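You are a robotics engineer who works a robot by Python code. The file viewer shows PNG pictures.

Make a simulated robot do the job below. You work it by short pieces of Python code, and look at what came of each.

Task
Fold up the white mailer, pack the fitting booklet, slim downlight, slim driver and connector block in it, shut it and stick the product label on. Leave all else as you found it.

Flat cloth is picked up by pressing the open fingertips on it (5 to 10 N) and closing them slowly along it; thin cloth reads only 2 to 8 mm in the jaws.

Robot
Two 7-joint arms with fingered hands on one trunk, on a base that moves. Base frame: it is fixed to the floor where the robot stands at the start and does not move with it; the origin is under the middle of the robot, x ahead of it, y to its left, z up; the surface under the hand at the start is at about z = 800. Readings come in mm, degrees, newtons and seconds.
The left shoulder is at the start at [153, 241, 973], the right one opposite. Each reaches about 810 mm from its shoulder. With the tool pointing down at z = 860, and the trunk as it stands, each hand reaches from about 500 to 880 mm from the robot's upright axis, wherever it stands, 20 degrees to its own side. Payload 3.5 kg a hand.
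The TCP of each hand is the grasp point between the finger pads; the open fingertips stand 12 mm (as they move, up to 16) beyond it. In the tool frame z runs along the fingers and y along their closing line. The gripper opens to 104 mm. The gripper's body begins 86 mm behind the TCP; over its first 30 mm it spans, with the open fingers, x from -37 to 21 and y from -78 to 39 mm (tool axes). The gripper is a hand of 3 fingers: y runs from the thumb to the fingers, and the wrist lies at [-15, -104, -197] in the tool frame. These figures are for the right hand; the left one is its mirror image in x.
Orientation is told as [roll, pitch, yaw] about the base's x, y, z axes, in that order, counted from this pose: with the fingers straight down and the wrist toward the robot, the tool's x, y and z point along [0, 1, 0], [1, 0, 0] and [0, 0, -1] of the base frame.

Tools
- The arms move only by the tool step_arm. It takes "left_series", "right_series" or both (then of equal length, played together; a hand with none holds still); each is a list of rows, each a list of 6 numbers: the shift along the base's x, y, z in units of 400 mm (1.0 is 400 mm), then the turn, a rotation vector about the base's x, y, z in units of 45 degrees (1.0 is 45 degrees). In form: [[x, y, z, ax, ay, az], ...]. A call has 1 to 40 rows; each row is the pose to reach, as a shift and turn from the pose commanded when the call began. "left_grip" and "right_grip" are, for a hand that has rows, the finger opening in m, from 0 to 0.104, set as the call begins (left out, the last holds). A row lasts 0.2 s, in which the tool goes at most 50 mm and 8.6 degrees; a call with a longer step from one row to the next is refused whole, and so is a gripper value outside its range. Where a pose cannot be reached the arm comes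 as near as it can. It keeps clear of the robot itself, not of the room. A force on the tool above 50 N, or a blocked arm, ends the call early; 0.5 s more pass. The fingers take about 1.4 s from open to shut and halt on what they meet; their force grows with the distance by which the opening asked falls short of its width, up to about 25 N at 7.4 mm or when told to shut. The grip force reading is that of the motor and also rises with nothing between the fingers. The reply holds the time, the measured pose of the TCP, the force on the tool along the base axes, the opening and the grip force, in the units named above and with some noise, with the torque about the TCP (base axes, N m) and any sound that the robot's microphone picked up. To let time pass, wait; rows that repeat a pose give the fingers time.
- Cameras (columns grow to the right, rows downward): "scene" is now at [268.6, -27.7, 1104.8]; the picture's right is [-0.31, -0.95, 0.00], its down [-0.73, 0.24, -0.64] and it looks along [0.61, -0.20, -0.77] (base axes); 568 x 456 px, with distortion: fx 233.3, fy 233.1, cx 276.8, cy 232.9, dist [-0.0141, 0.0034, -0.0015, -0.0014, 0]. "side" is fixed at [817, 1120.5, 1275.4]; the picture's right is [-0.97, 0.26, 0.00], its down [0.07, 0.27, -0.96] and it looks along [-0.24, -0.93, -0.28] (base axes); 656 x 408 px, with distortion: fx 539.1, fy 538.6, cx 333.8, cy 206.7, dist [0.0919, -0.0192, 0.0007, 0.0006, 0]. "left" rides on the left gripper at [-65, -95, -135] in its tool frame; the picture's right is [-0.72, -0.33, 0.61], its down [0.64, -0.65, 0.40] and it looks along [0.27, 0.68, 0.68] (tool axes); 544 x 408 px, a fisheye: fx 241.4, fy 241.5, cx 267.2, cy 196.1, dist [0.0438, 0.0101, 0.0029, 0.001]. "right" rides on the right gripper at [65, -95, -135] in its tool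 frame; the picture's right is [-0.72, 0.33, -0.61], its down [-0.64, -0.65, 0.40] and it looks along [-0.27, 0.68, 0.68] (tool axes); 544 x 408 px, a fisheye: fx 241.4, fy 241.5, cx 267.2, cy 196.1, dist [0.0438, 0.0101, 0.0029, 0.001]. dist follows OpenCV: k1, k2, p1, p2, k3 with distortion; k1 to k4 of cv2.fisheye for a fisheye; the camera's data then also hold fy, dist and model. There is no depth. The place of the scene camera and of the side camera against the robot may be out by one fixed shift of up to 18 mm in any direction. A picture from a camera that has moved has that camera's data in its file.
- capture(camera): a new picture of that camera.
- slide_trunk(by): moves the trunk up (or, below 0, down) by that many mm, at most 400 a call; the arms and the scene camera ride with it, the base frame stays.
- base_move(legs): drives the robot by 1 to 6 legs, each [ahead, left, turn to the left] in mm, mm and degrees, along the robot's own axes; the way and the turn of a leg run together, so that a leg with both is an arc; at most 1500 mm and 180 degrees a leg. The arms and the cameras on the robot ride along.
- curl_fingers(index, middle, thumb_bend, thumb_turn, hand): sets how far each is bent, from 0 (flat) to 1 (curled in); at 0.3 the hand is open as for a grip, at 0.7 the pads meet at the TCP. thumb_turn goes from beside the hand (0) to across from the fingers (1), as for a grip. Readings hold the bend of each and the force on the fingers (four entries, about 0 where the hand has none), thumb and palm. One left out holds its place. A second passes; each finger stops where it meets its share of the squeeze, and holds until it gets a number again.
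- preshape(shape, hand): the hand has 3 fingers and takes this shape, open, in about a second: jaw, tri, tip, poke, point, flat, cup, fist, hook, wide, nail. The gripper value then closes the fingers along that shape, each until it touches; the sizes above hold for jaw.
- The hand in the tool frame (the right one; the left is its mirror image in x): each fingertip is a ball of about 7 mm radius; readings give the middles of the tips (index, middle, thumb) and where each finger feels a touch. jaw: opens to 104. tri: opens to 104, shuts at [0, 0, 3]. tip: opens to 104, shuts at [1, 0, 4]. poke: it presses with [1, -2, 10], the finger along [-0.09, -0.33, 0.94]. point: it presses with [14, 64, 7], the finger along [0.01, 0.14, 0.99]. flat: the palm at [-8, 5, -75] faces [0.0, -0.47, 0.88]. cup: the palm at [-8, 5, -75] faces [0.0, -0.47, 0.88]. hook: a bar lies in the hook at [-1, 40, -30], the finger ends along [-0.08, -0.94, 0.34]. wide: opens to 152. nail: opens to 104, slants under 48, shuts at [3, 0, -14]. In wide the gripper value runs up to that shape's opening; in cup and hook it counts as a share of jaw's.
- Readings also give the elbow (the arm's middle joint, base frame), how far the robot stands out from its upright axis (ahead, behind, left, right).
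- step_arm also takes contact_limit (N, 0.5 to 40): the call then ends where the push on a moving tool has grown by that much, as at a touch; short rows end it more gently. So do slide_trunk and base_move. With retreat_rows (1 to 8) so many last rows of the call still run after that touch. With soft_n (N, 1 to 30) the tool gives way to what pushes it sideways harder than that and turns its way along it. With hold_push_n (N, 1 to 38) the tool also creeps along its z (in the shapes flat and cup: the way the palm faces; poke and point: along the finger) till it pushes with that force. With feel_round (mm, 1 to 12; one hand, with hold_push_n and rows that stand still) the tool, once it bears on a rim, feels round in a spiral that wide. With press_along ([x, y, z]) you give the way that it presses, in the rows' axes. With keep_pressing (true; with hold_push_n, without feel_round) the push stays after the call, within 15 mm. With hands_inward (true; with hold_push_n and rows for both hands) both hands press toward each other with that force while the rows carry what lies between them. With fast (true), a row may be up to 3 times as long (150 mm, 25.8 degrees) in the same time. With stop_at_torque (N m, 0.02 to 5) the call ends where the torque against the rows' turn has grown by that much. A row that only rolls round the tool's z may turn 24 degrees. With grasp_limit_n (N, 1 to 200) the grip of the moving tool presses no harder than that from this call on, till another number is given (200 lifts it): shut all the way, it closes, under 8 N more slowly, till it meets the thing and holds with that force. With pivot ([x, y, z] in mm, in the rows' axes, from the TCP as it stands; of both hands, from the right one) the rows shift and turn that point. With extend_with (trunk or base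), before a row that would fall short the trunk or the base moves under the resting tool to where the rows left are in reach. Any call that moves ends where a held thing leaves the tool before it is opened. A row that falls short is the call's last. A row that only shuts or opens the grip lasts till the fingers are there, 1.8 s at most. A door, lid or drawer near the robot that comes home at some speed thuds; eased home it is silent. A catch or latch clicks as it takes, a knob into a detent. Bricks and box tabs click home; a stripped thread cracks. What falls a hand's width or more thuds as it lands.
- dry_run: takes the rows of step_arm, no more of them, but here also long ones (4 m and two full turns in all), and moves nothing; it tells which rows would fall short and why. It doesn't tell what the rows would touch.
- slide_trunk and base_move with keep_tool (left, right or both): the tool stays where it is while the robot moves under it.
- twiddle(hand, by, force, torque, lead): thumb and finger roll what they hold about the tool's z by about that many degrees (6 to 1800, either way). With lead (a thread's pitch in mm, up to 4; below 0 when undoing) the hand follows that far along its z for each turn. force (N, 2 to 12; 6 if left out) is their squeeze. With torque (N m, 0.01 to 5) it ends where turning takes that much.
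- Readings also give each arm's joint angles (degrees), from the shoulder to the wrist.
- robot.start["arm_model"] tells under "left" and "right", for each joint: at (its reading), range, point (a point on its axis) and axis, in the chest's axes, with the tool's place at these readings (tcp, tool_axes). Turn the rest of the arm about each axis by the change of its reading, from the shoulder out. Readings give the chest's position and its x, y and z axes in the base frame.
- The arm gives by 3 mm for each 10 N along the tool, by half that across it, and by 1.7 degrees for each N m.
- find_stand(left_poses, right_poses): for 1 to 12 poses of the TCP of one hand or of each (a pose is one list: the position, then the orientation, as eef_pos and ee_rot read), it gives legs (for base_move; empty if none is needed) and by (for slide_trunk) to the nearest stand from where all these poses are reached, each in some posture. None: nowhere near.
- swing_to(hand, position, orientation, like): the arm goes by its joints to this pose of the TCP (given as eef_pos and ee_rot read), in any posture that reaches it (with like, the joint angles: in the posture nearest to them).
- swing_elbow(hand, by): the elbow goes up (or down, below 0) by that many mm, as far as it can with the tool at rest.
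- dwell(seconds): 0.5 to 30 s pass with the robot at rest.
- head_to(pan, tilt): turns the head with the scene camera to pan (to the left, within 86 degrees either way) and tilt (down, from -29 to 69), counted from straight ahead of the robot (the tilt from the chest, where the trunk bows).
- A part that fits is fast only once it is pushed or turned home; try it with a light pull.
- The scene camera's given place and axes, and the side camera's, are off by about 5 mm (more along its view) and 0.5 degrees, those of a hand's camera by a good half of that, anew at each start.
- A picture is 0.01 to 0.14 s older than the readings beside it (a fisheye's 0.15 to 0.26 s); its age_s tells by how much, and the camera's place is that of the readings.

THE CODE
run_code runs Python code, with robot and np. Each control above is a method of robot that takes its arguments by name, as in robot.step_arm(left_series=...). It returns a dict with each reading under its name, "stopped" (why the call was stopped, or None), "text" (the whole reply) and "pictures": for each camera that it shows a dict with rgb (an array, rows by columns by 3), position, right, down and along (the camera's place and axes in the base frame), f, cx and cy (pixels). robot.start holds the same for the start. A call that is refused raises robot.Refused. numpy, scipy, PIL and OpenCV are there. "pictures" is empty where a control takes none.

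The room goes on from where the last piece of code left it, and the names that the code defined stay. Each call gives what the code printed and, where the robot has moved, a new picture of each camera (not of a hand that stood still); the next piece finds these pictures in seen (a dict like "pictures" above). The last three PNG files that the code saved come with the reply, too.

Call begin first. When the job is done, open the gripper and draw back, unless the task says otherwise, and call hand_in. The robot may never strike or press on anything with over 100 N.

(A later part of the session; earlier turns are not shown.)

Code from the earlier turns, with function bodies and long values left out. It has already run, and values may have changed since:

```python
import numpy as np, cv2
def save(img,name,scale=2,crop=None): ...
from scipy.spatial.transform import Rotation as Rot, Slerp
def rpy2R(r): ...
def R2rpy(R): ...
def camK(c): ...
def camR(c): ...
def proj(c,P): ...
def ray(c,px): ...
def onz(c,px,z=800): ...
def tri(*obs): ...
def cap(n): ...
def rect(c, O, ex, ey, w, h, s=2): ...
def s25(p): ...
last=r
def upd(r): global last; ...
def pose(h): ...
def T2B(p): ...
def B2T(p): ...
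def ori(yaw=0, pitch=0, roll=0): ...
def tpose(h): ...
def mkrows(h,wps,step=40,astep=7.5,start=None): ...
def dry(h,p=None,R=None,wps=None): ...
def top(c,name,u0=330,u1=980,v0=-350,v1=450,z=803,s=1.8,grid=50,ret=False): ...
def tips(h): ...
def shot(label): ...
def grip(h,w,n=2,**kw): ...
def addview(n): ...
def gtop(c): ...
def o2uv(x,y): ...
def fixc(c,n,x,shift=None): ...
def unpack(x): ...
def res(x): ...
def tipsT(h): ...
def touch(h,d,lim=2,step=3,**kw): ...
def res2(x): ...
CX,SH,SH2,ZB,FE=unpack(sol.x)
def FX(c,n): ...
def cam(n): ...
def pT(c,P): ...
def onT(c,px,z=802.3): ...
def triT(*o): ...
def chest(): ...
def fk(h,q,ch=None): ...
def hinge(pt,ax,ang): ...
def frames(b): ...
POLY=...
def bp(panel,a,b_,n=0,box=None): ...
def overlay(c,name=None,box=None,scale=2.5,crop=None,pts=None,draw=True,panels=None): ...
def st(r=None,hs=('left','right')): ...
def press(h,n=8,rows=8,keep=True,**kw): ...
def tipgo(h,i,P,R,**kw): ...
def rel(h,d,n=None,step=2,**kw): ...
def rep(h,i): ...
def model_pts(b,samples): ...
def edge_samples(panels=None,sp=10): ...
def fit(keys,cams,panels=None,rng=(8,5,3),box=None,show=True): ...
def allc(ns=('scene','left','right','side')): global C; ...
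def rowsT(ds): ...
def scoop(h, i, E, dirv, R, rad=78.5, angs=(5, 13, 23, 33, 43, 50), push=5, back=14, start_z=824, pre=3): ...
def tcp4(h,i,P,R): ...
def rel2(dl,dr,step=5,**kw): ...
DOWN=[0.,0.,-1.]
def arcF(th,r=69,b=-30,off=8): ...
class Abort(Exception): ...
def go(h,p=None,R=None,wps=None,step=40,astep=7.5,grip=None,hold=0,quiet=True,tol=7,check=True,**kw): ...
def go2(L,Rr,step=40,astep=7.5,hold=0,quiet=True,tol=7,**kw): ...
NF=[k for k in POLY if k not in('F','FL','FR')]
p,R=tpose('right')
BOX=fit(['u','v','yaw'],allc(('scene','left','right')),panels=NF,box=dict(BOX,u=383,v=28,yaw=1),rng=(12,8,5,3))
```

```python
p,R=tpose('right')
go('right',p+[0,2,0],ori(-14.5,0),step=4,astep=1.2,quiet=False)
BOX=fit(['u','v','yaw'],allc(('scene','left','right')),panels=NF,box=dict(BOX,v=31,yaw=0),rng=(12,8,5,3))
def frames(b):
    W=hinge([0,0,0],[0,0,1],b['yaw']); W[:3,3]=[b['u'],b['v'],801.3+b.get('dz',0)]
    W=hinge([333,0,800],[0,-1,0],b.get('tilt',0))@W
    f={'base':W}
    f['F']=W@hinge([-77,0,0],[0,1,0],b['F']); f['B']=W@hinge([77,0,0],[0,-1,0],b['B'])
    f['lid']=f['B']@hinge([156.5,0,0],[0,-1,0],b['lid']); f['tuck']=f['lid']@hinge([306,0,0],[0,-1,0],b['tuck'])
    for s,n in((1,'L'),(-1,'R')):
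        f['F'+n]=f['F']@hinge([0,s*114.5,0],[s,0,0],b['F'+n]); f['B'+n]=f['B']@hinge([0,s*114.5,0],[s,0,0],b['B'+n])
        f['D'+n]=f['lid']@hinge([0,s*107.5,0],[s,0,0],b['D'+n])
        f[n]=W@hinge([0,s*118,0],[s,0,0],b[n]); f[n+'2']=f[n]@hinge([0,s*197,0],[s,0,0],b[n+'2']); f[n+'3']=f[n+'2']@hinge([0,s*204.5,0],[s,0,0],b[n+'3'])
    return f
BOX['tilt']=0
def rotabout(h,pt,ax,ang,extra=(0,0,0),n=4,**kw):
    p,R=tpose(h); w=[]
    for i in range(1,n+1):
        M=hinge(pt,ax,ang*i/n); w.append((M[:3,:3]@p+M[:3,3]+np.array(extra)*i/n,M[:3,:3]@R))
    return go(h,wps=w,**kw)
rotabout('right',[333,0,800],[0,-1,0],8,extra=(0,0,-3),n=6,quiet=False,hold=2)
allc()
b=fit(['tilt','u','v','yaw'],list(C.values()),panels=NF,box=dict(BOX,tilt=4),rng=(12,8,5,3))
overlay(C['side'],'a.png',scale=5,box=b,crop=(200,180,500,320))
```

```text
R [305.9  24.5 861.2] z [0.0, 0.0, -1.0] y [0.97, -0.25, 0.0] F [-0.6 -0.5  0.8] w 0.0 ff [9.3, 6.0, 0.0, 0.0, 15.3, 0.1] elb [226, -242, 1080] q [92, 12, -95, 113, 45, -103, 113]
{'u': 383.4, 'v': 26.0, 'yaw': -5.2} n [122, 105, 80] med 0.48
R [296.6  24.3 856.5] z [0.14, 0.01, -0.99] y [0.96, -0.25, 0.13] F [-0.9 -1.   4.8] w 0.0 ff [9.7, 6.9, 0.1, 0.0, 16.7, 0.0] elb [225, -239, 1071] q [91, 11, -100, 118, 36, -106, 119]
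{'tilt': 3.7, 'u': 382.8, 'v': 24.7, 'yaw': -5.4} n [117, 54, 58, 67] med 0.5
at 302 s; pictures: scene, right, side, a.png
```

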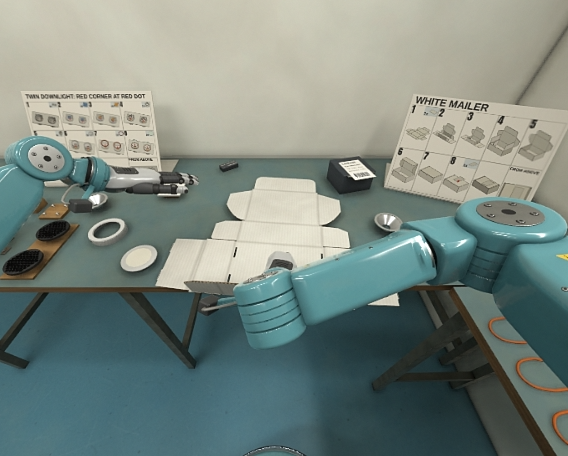

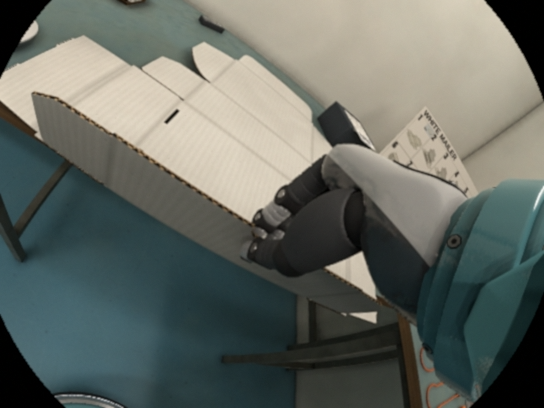

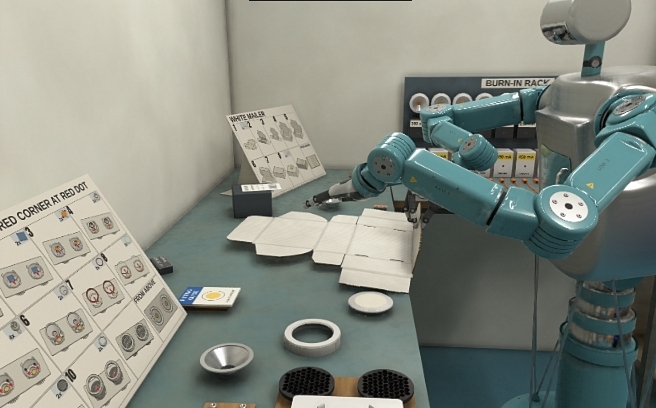

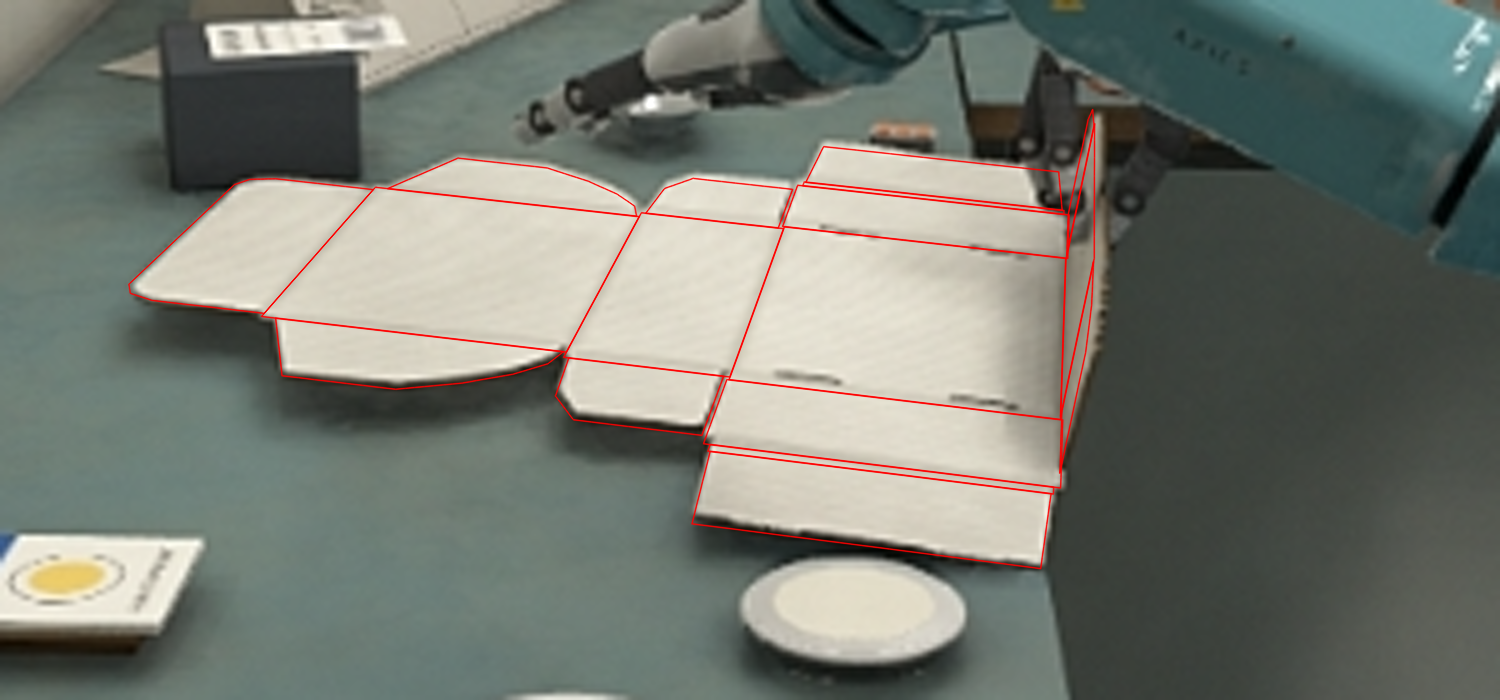

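```python
BOX=b
rotabout('right',[333,0,800],[0,-1,0],4,extra=(0,0,-1.5),n=4,quiet=False,hold=2)
allc()
BOX=fit(['tilt','u','v','yaw','B'],list(C.values()),panels=NF,box=dict(BOX,tilt=8),rng=(12,8,5,3))
overlay(C['side'],'a.png',scale=5,crop=(200,160,500,320))
print(bp('DL',248,177.5),bp('DL',248,150))
```

```text
R [291.7  24.4 852.2] z [0.2, 0.0, -0.98] y [0.95, -0.25, 0.2] F [-1.8 -1.1  3.9] w 0.0 ff [10.1, 6.7, 0.0, 0.1, 16.7, 0.0] elb [225, -231, 1065] q [90, 10, -102, 119, 32, -109, 122]
{'tilt': 12.4, 'u': 382.3, 'v': 24.7, 'yaw': -5.3, 'B': -2.6} n [108, 38, 27, 61] med 0.12
[639.6 178.6 860.8] [637.1 151.2 860.2]
at 304 s; pictures: scene, right, side, a.png
```

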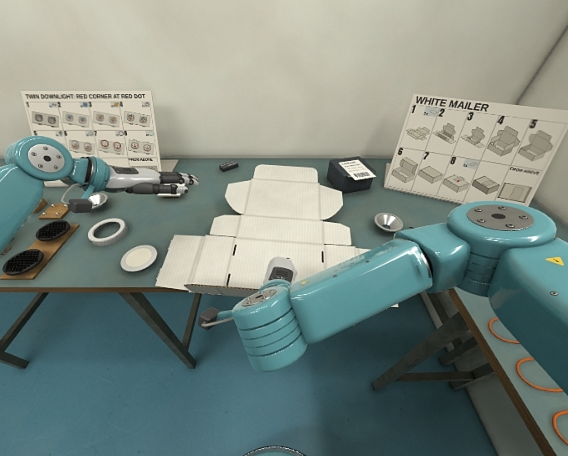

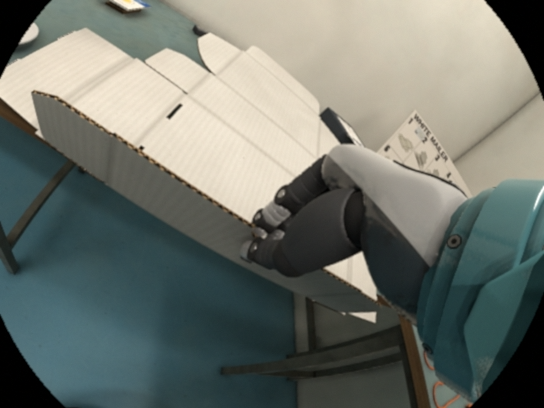

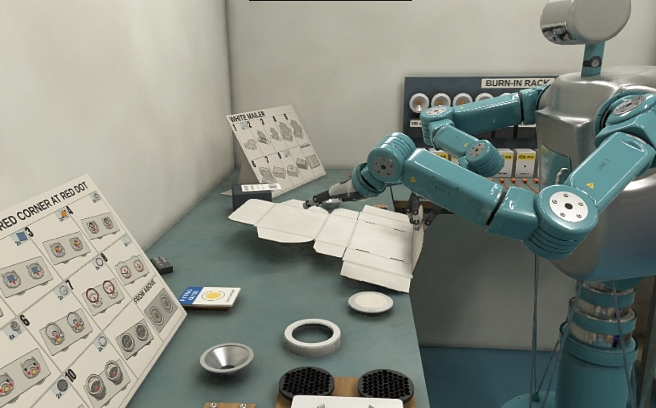

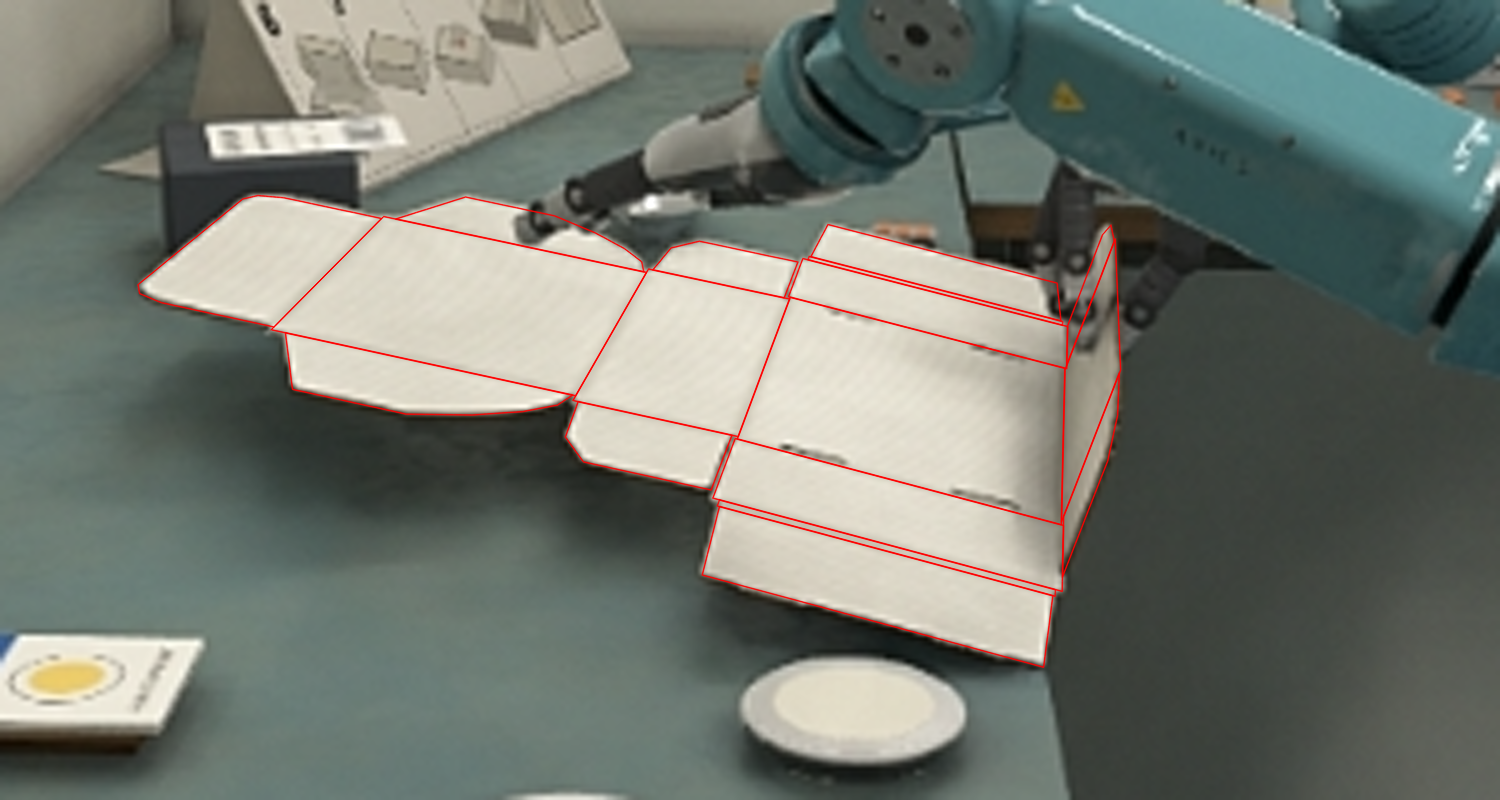

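```python
RL=ori(-68,10)
w=[tcp4('left',(0,1),[610,250,860],RL),tcp4('left',(0,1),[622,215,822],RL),tcp4('left',(0,1),[640,150,818],RL)]
print(dry('left',wps=w)['text'])
go('left',wps=w,step=20,quiet=False)
print(tipsT('left'))
allc(); overlay(C['side'],'a.png',scale=5,crop=(200,160,500,320))
```

```text
left hand would fall short: row 3, 4, 5, 6, 7, 8 (row 3: the arm is stretched; short by 18.0 mm and 3.0 degrees; the last pose is in reach with the trunk moved by -150.0 mm; with extend_with the robot looks for a place from which the rows are in reach)
left fingertips at the last pose, as now bent (base frame): [[643.0, -49.0, 820.0], [666.0, -58.0, 816.0], [610.0, -9.0, 835.0]]
Traceback (most recent call last):
  File "code42", line 5, in <module>
    go('left',wps=w,step=20,quiet=False)
    ~~^^^^^^^^^^^^^^^^^^^^^^^^^^^^^^^^^^
  File "code30", line 10, in go
    if 'every row is in reach' not in d: raise Abort(d)
                                         ^^^^^^^^^^^^^^
Abort: left hand would fall short: row 6, 7, 8, 9, 10, 11, 12, 13, 14, 15 (row 6: the arm is stretched; short by 18.0 mm and 3.0 degrees; the last pose is in reach with the trunk moved by -150.0 mm; with extend_with the robot looks for a place from which the rows are in reach)
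left fingertips at the last pose, as now bent (base frame): [[643.0, -49.0, 820.0], [666.0, -58.0, 816.0], [610.0, -9.0, 835.0]]
at 304 s; pictures: scene, side
```

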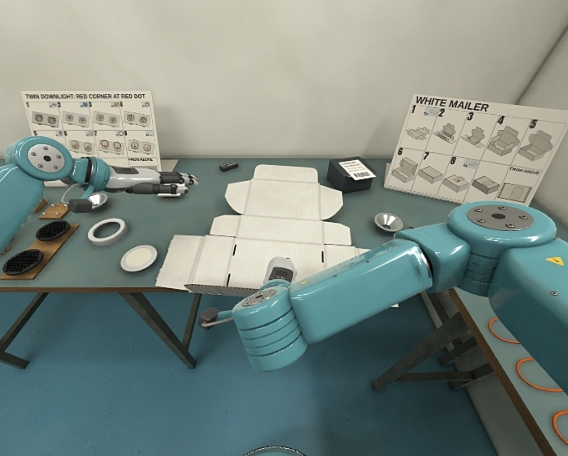

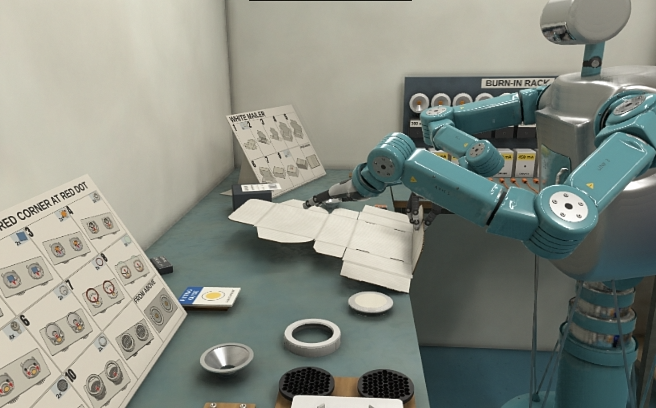

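```python
RL=ori(-48,12)
w=[tcp4('left',(0,1),[590,240,875],RL),tcp4('left',(0,1),[615,215,825],RL),tcp4('left',(0,1),[648,152,818],RL)]
go('left',wps=w,step=20,quiet=False)
print(tipsT('left'))
allc(); overlay(C['side'],'a.png',scale=5,crop=(200,160,500,320))
```

```text
Traceback (most recent call last):
  File "code43", line 4, in <module>
    go('left',wps=w,step=20,quiet=False)
    ~~^^^^^^^^^^^^^^^^^^^^^^^^^^^^^^^^^^
  File "code30", line 10, in go
    if 'every row is in reach' not in d: raise Abort(d)
                                         ^^^^^^^^^^^^^^
Abort: left hand would fall short: row 12, 13, 14 (row 12: the arm is stretched; short by 15.0 mm and 0.0 degrees; the last pose is in reach with the trunk moved by -100.0 mm; with extend_with the robot looks for a place from which the rows are in reach)
left fingertips at the last pose, as now bent (base frame): [[651.0, -54.0, 820.0], [675.0, -55.0, 816.0], [606.0, -27.0, 833.0]]
at 304 s; pictures: scene, side
```

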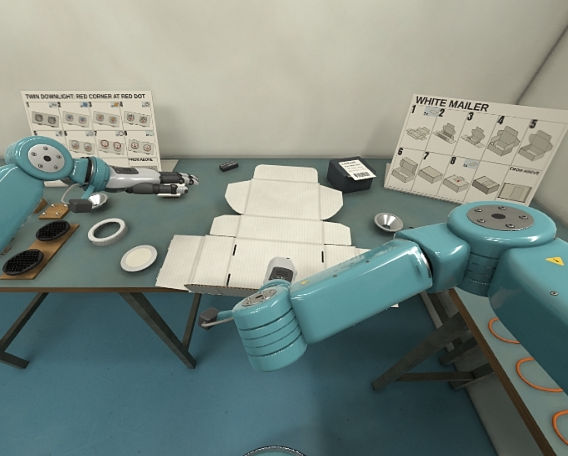

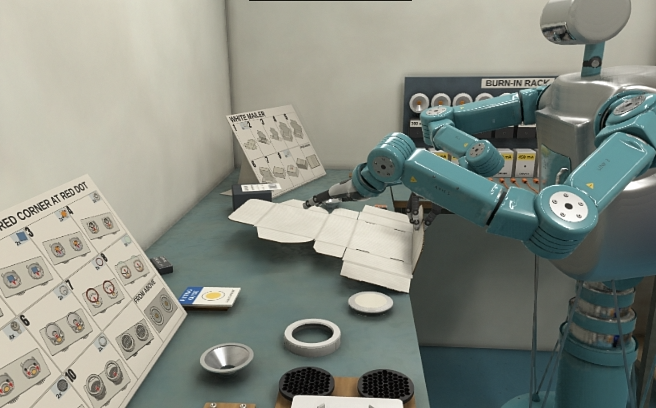

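```python
def FX(c,n):
    Rh=Rot.from_euler('z',last['robot x, y, heading'][2]+17.9,degrees=True).as_matrix()
    return fixc(c,n,CX[n],T2B(Rh@SH) if n=='scene' else T2B(SH2) if n=='side' else None)
go('left',[450,330,960],ori(-48,10))
r=upd(robot.base_move(legs=[[45,0,-12]],keep_tool='right')); st()
print(r['robot x, y, heading'])
upd(robot.head_to(pan=12,tilt=45))
allc()
BOX=fit(['tilt','u','v','yaw','B'],list(C.values()),panels=NF,rng=(14,8,5,3))
overlay(C['side'],'a.png',scale=5,crop=(200,160,500,320))
print(bp('DL',248,177.5),bp('DL',248,150))
```

```text
L [544.5 193.5 961.2] z [0.09, -0.15, -0.98] y [0.49, -0.85, 0.18] F [-0.7  0.2 -0.2] w 95.8 ff [0.1, 0.1, 0.0, 0.0, 0.0, 0.1] elb [250, 416, 1027] q [65, 48, -29, 84, 84, -75, -30]
R [292.9  25.1 852.1] z [0.21, 0.0, -0.98] y [0.95, -0.25, 0.2] F [-0.9 -1.8  4.9] w 0.0 ff [10.9, 6.2, 0.0, 0.0, 16.8, 0.0] elb [221, -233, 1059] q [89, -5, -104, 115, 31, -109, 120]
[-98.5, 65.2, -30.0]
{'tilt': 10.7, 'u': 381.4, 'v': 23.9, 'yaw': -5.5, 'B': -3.3} n [123, 48, 25, 67] med 0.45
[641.1 176.9 849.9] [638.5 149.5 849.4]
at 308 s; pictures: scene, left, side, a.png
```

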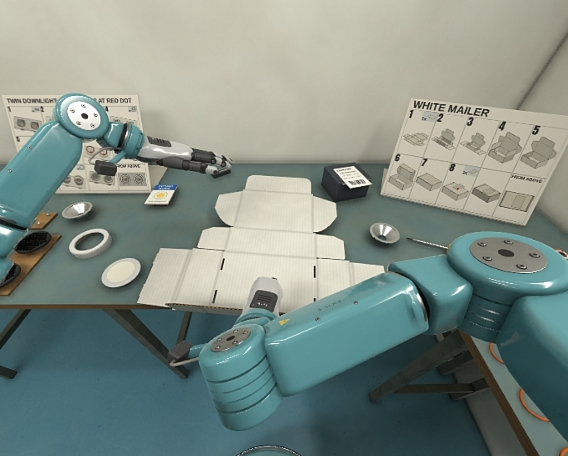

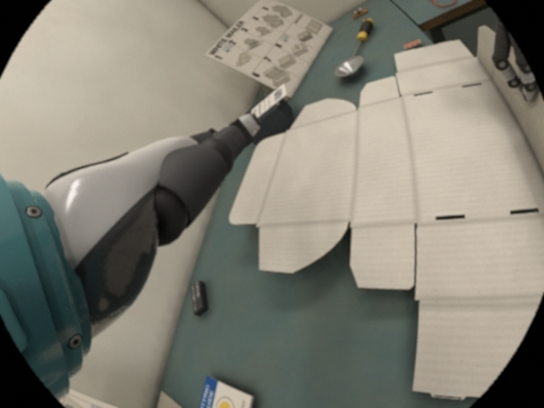

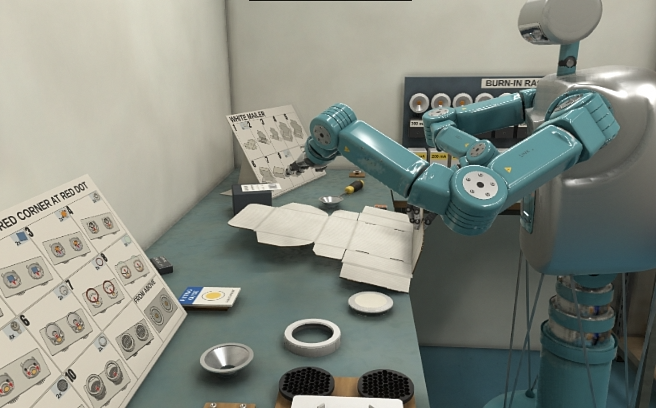

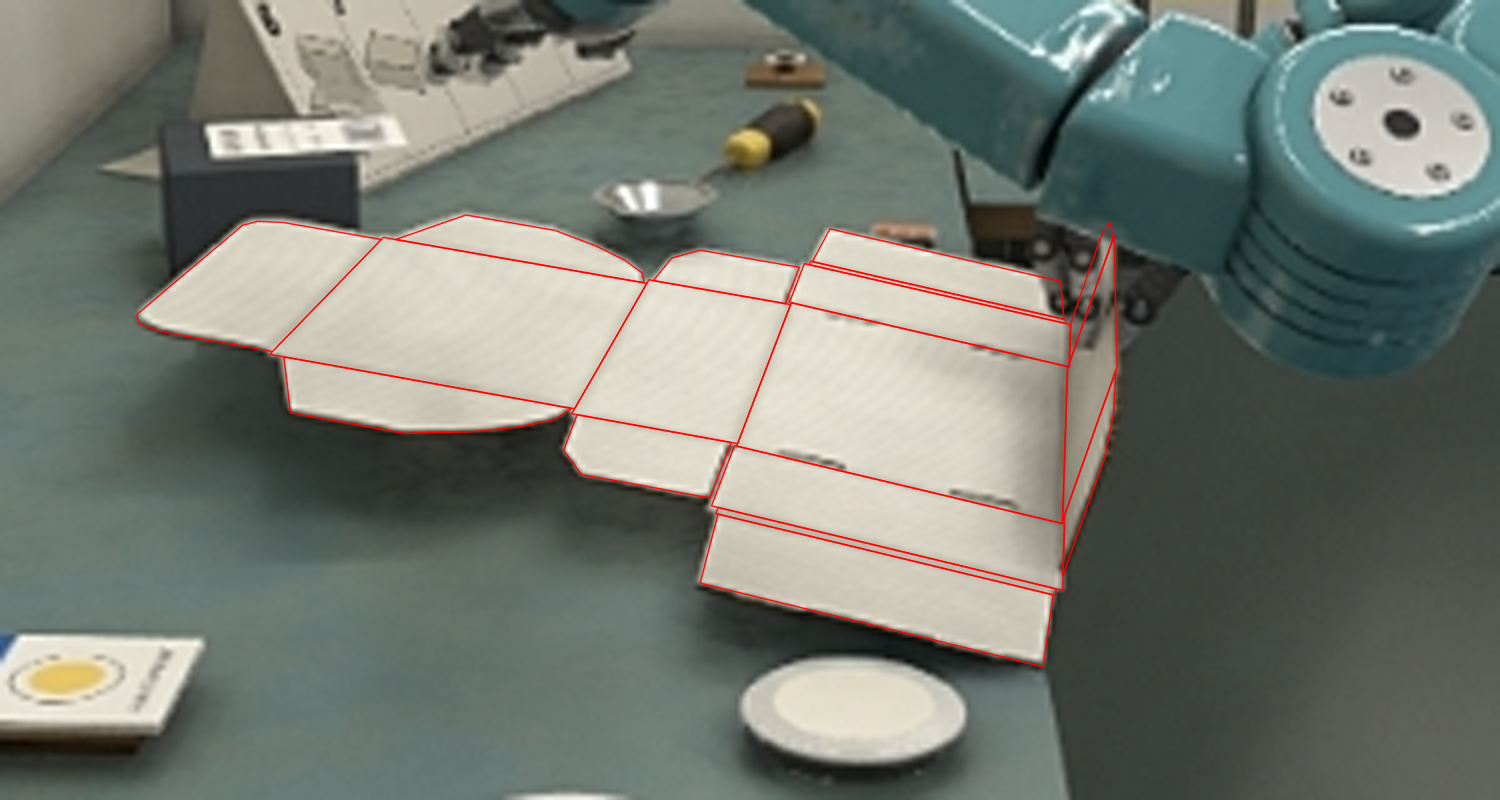

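```python
RL=ori(-68,10)
w=[tcp4('left',(0,1),[600,240,900],RL),tcp4('left',(0,1),[618,220,822],RL),tcp4('left',(0,1),[640,146,816],RL)]
go('left',wps=w,step=20,quiet=False)
print(tipsT('left'))
rotabout('right',[333,0,800],[0,-1,0],-7,extra=(0,0,4),n=6,quiet=False,hold=2); st(hs=('left',))
allc()
BOX=fit(['tilt','u','v','yaw','B'],list(C.values()),panels=NF,rng=(14,8,5,3),box=dict(BOX,tilt=5))
overlay(C['side'],'a.png',scale=5,crop=(200,160,500,320))
```

```text
L [600.8 235.2 776.2] z [0.07, -0.16, -0.98] y [0.37, -0.91, 0.18] F [-0.9  0.  -0.1] w 95.8 ff [0.3, 0.0, 0.1, 0.0, 0.0, 0.0] elb [307, 310, 1040] q [80, 29, -71, 12, 128, -68, -92]
[[624.1 147.4 818. ]
 [648.6 145.3 813.3]
 [580.5 175.5 831.8]]
R [299.4  23.6 859.9] z [0.09, 0.0, -1.0] y [0.96, -0.25, 0.09] F [ 0.  -0.1 -0.2] w 0.0 ff [9.6, 5.2, 0.0, 0.0, 14.8, 0.0] elb [212, -242, 1039] q [84, -3, -94, 112, 33, -109, 109]
L [601.  235.2 775.8] z [0.06, -0.16, -0.98] y [0.37, -0.91, 0.17] F [0.6 0.1 0.3] w 95.8 ff [0.6, 0.0, 0.1, 0.1, 0.1, 0.0] elb [307, 309, 1037] q [80, 29, -71, 11, 128, -68, -92]
{'tilt': 5.4, 'u': 382.0, 'v': 19.9, 'yaw': -11.0, 'B': -2.8} n [118, 54, 46] med 0.49
at 315 s; pictures: scene, right, left, side, a.png
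```

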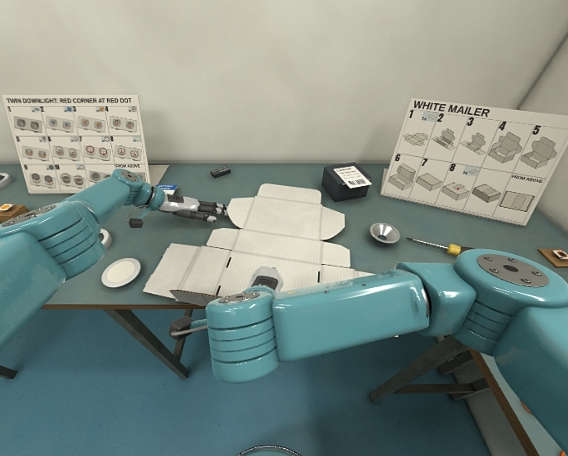

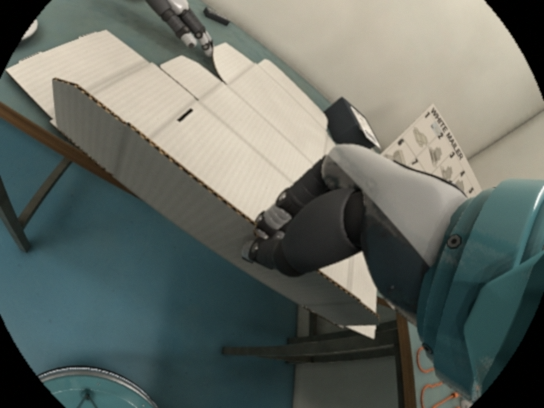

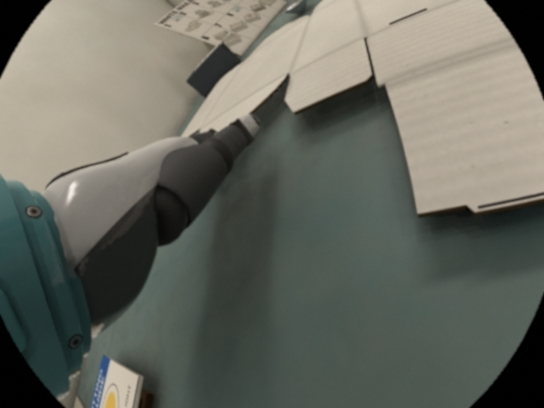

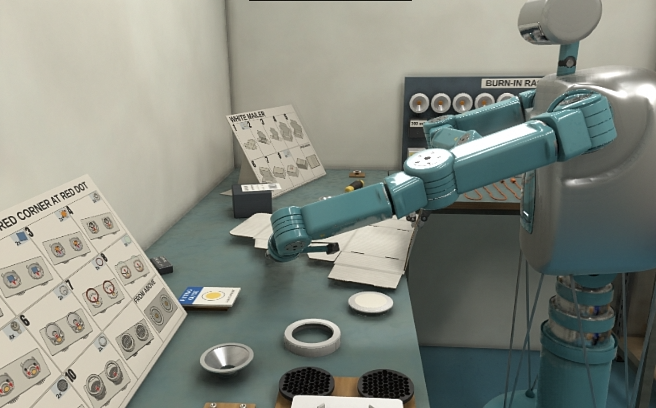

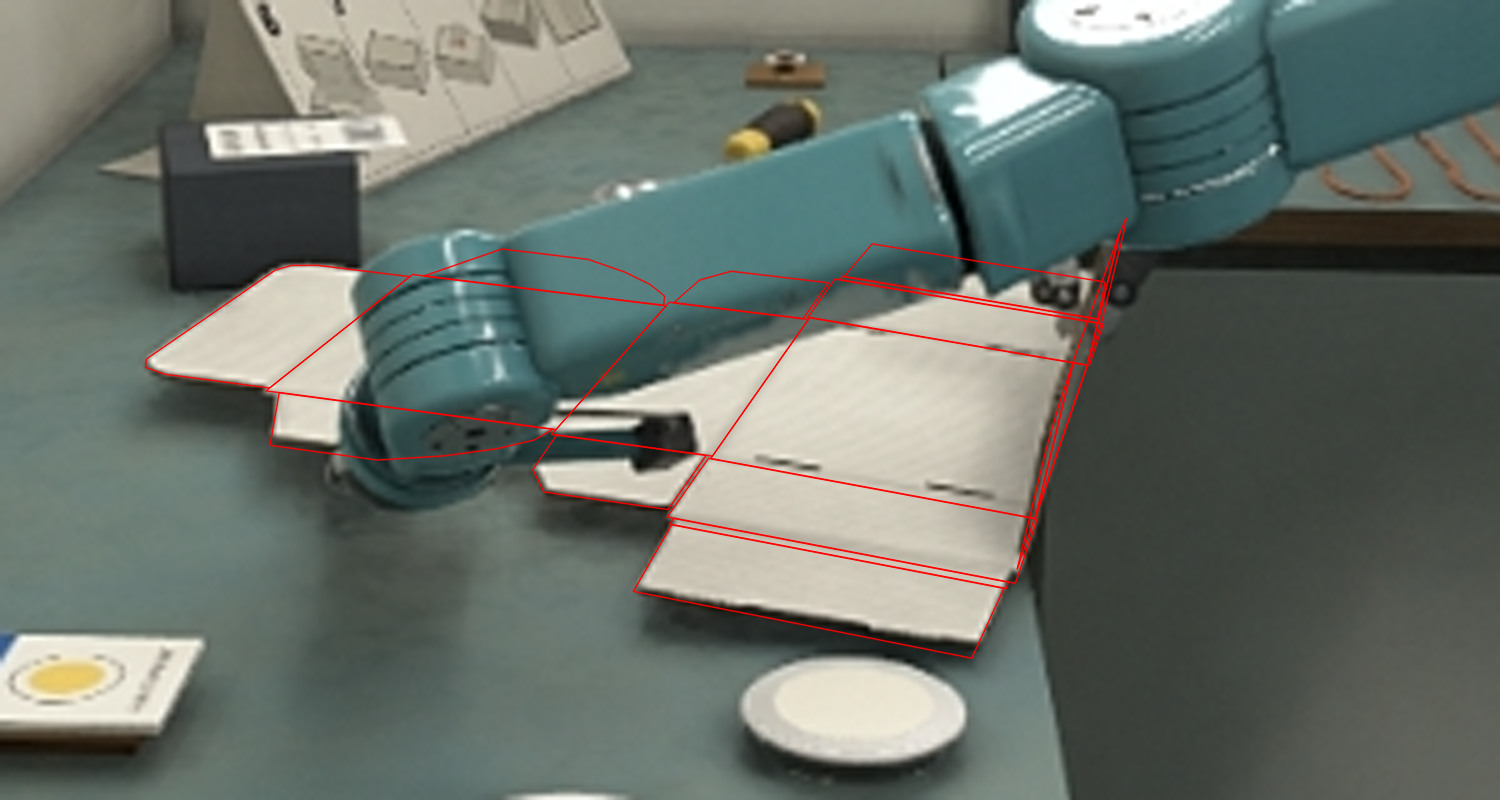

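```python
rotabout('right',[333,0,800],[0,-1,0],-5,extra=(0,0,1),n=5,quiet=False,hold=1)
p,R=tpose('left'); go('left',wps=[(p+[-12,30,0],R),(p+[-40,60,90],R)],step=15)
p,R=tpose('right'); go('right',p+[0,4,0],ori(-4,0),step=4,astep=1.2,quiet=False)
BOX.update(tilt=0,B=0)
BOX=fit(['u','v','yaw'],allc(('scene','left','right')),panels=NF,rng=(20,12,8,5,3),box=dict(BOX,yaw=-4,v=30))
overlay(C['left'],'a.png',scale=2); overlay(C['side'],'b.png',scale=5,crop=(200,160,500,320))
```

```text
R [305.4  24.3 864.5] z [0.01, 0.01, -1.0] y [0.97, -0.24, 0.0] F [-0.8 -0.2  0.2] w 0.0 ff [9.5, 5.1, 0.0, 0.1, 14.7, 0.1] elb [213, -245, 1041] q [84, -2, -91, 109, 38, -108, 105]
R [305.   27.8 863.9] z [-0.01, -0.0, -1.0] y [1.0, -0.07, -0.01] F [ 0.   0.2 -1.1] w 0.0 ff [12.7, 3.7, 0.0, 0.1, 16.3, 0.1] elb [214, -258, 1046] q [85, 0, -91, 111, 38, -101, 97]
{'u': 382.0, 'v': 24.1, 'yaw': -9.5} n [131, 47, 79] med 0.48
Traceback (most recent call last):
  File "code46", line 7, in <module>
    overlay(C['left'],'a.png',scale=2); overlay(C['side'],'b.png',scale=5,crop=(200,160,500,320))
                                                ~^^^^^^^^
KeyError: 'side'
at 321 s; pictures: scene, right, left, side, a.png
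```

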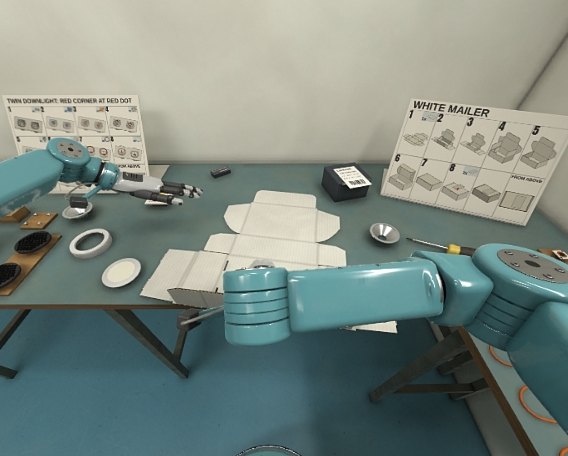

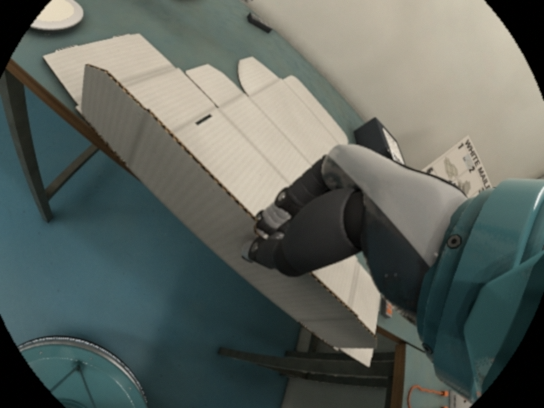

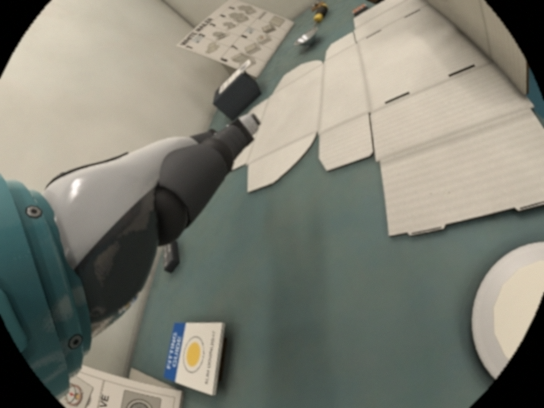

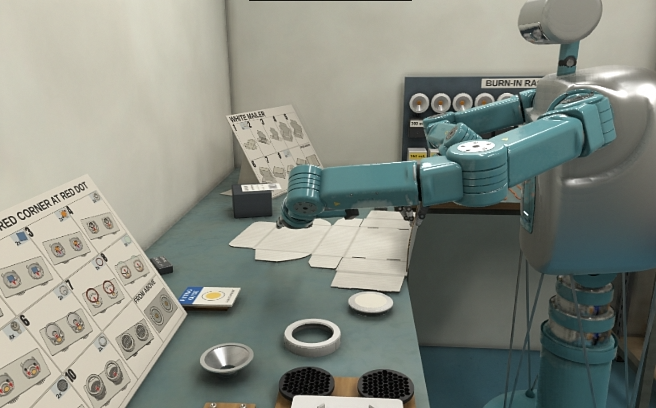

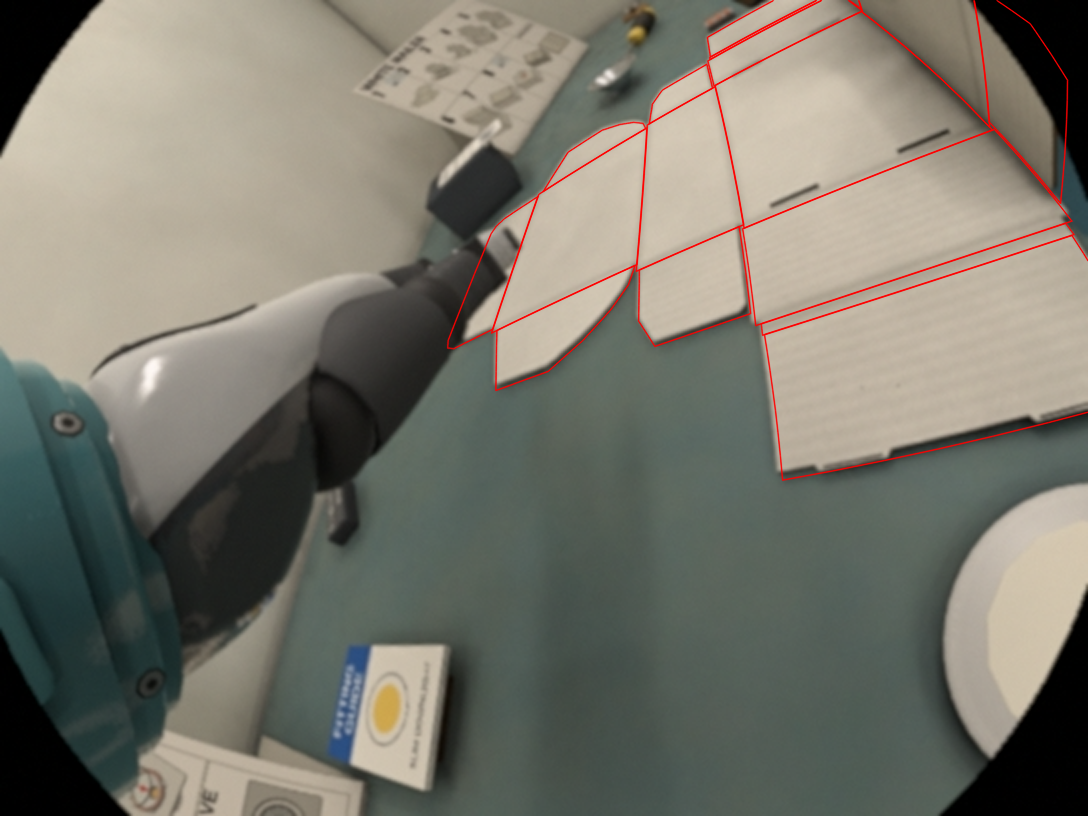

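```python
rel('right',[0,-5,-2])
upd(robot.preshape(shape='poke',hand='left')); upd(robot.dwell(seconds=0.5))
BOX=fit(['u','v','yaw'],allc(('scene','left','right')),panels=NF)
E=bp('L3',73,225); print(E)
R=ori(-15,0)
go('left',wps=[tcp4('left',0,[E[0]+14,E[1],870],R)]); go('left',wps=[tcp4('left',0,[E[0]+14,E[1],814],R)],step=15)
press('left',2,rows=8,keep=False); t=tipsT('left')[0]; print(t)
rel('left',[383+73+5-t[0],8,0],step=4,hold_push_n=2,press_along=DOWN); rep('left',0)
rel('left',[14,0,0],step=4); rel('left',[0,0,70],step=25)
BOX=fit(['u','v','yaw'],allc(),panels=NF,rng=(14,8,5,3),box=dict(BOX,yaw=-1,v=30))
overlay(C['left'],'a.png',scale=2); overlay(C['side'],'b.png',scale=5,crop=(200,160,500,320))
```

```text
{'u': 381.6, 'v': 24.9, 'yaw': -5.7} n [115, 64, 76] med 0.5
[476.7 241.4 801.3]
L [489.8 244.5 810.5] z [0.0, -0.0, -1.0] y [0.97, -0.26, 0.0] F [0.9 0.3 2.3] w 0.0 ff [2.0, 0.0, 0.0, 0.1, 0.0, 0.0] elb [211, 482, 1090] q [86, 68, -95, 107, 48, -47, 54]
[488.7 242.4 808.1]
tip [462.  248.9 809.1] F [1.1 0.7 2.3] [2.7, 0.0, 0.1, 0.0, 0.0, 0.0]
{'u': 380.7, 'v': 27.5, 'yaw': -1.3} n [123, 78, 78, 99] med 0.49
at 333 s; pictures: scene, right, left, side, a.png, b.png
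```

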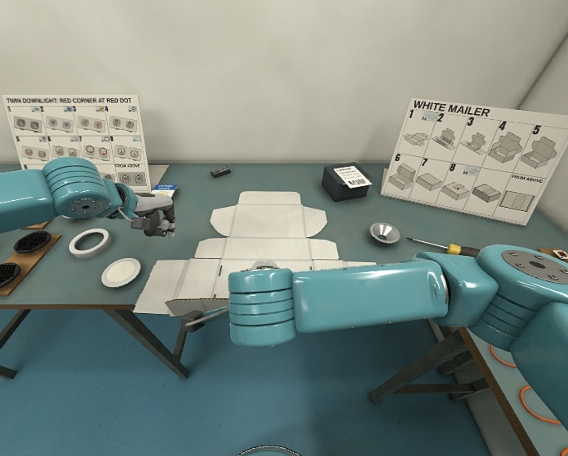

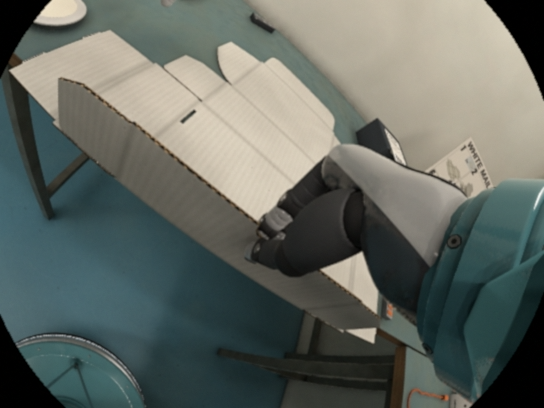

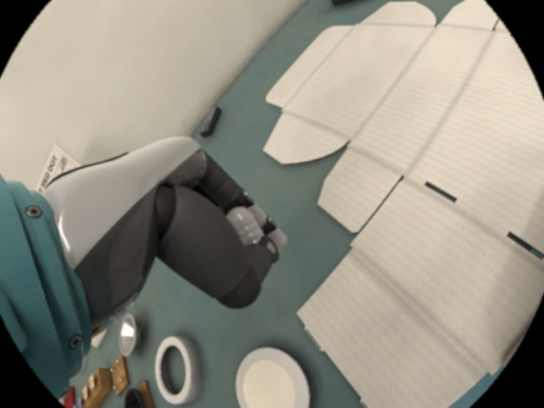

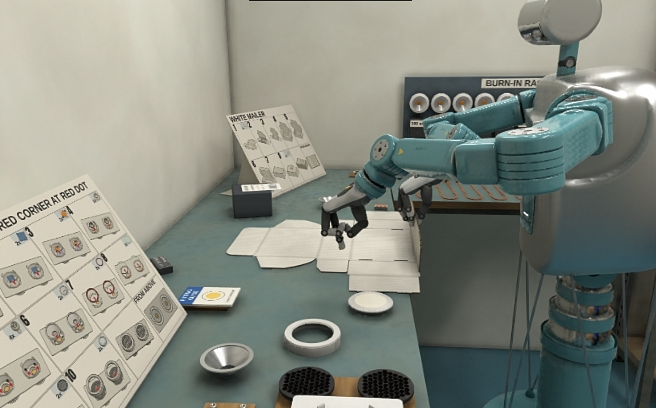

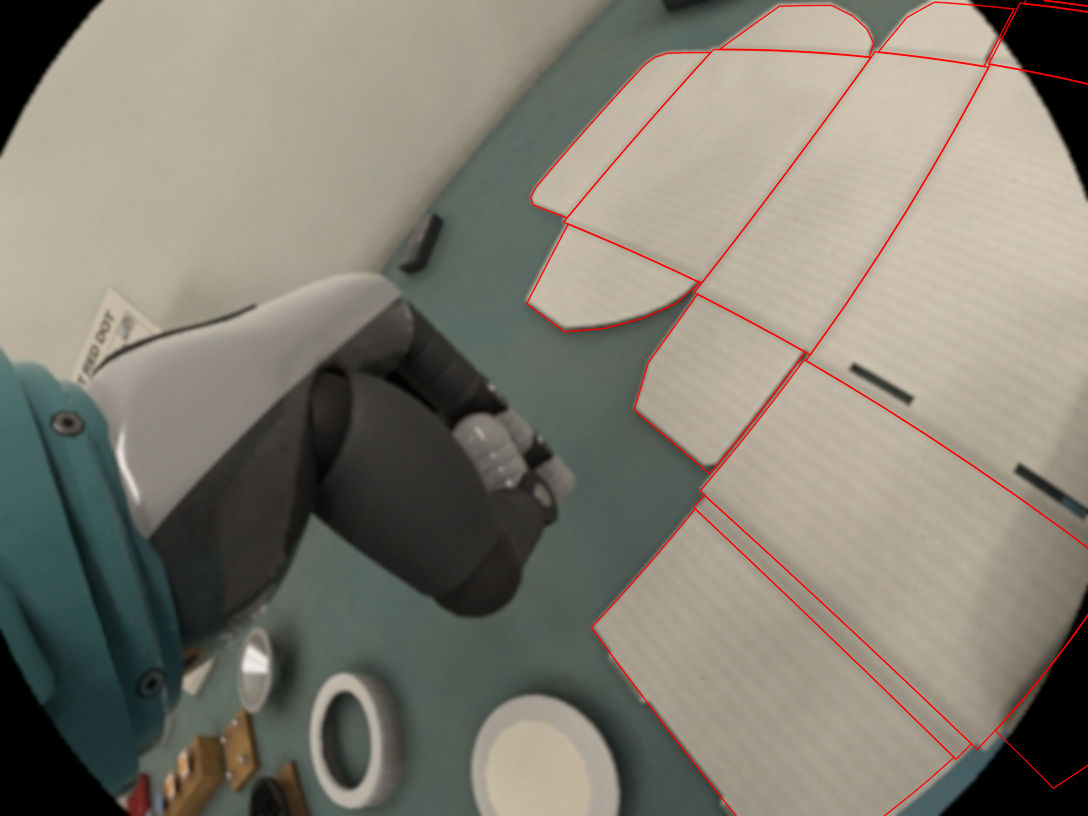

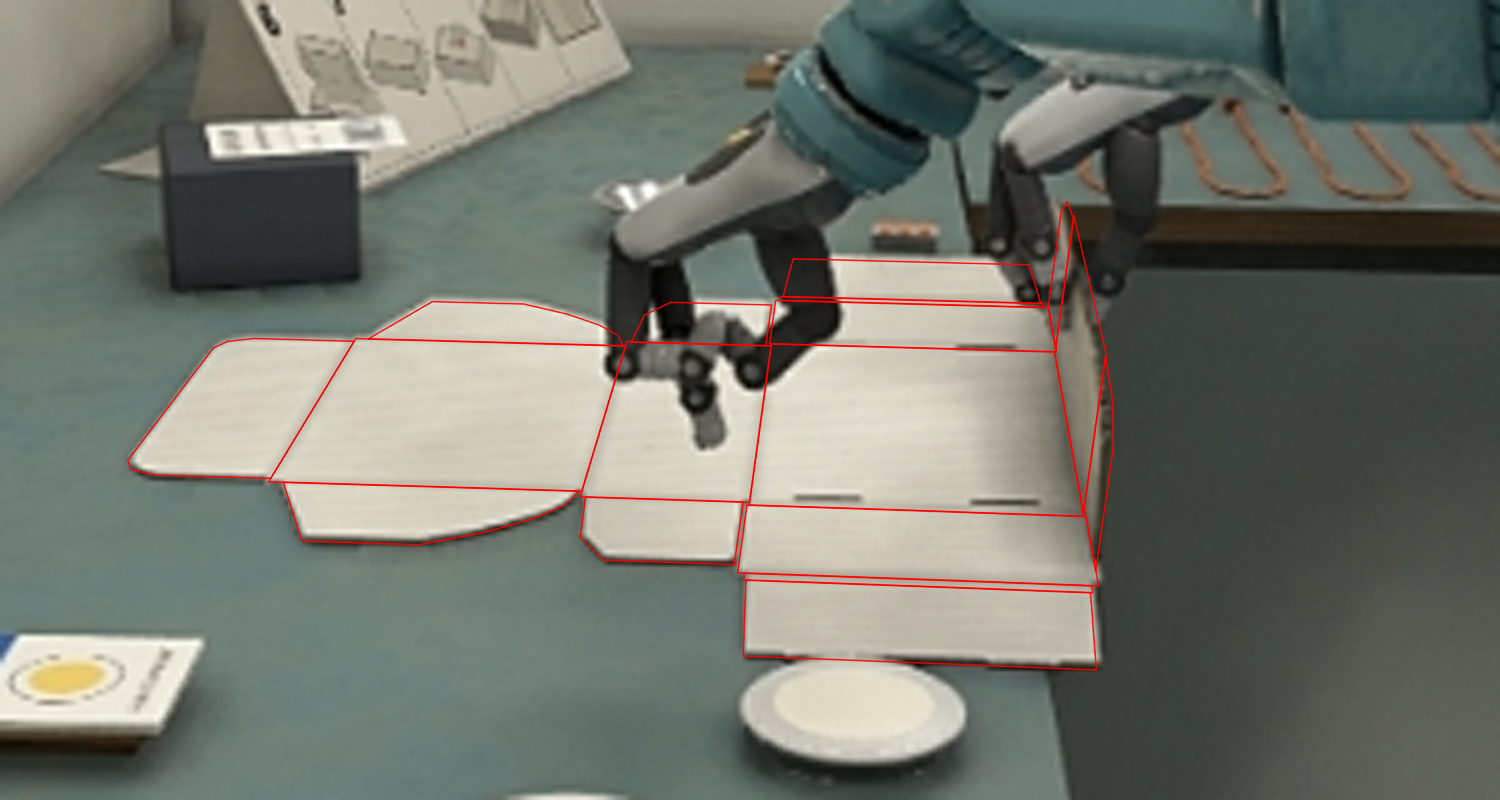

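```python
upd(robot.preshape(shape='nail',hand='left')); grip('left',45,n=4); upd(robot.curl_fingers(index=0.0,middle=0.0,hand='left')); upd(robot.dwell(seconds=0.5)); print(tips('left'))
go('left',[480,300,930],ori(-55,15))
rotabout('right',[333,0,800],[0,-1,0],9,extra=(0,0,-4),n=8,quiet=False,hold=2)
BOX=fit(['tilt','u','v','yaw','B'],allc(),panels=NF,rng=(16,8,5,3),box=dict(BOX,tilt=7,B=-2))
overlay(C['side'],'a.png',scale=5,crop=(200,160,500,320))
print(bp('DL',212,157))
```

```text
[[-10.2  78.  -14.4]
 [ 10.   32.5  -9.3]
 [ -0.5 -30.3 -13.5]]
R [294.9  24.2 855.3] z [0.16, -0.0, -0.99] y [0.99, -0.07, 0.16] F [-1.8 -1.3  4.3] w 0.0 ff [11.9, 6.2, 0.1, 0.0, 18.7, 0.0] elb [209, -261, 1040] q [84, 0, -98, 117, 26, -104, 103]
{'tilt': 9.9, 'u': 378.7, 'v': 38.7, 'yaw': 5.2, 'B': -2.6} n [124, 55, 31, 64] med 0.51
[572.8 214.1 837.1]
at 342 s; pictures: scene, right, left, side, a.png
```

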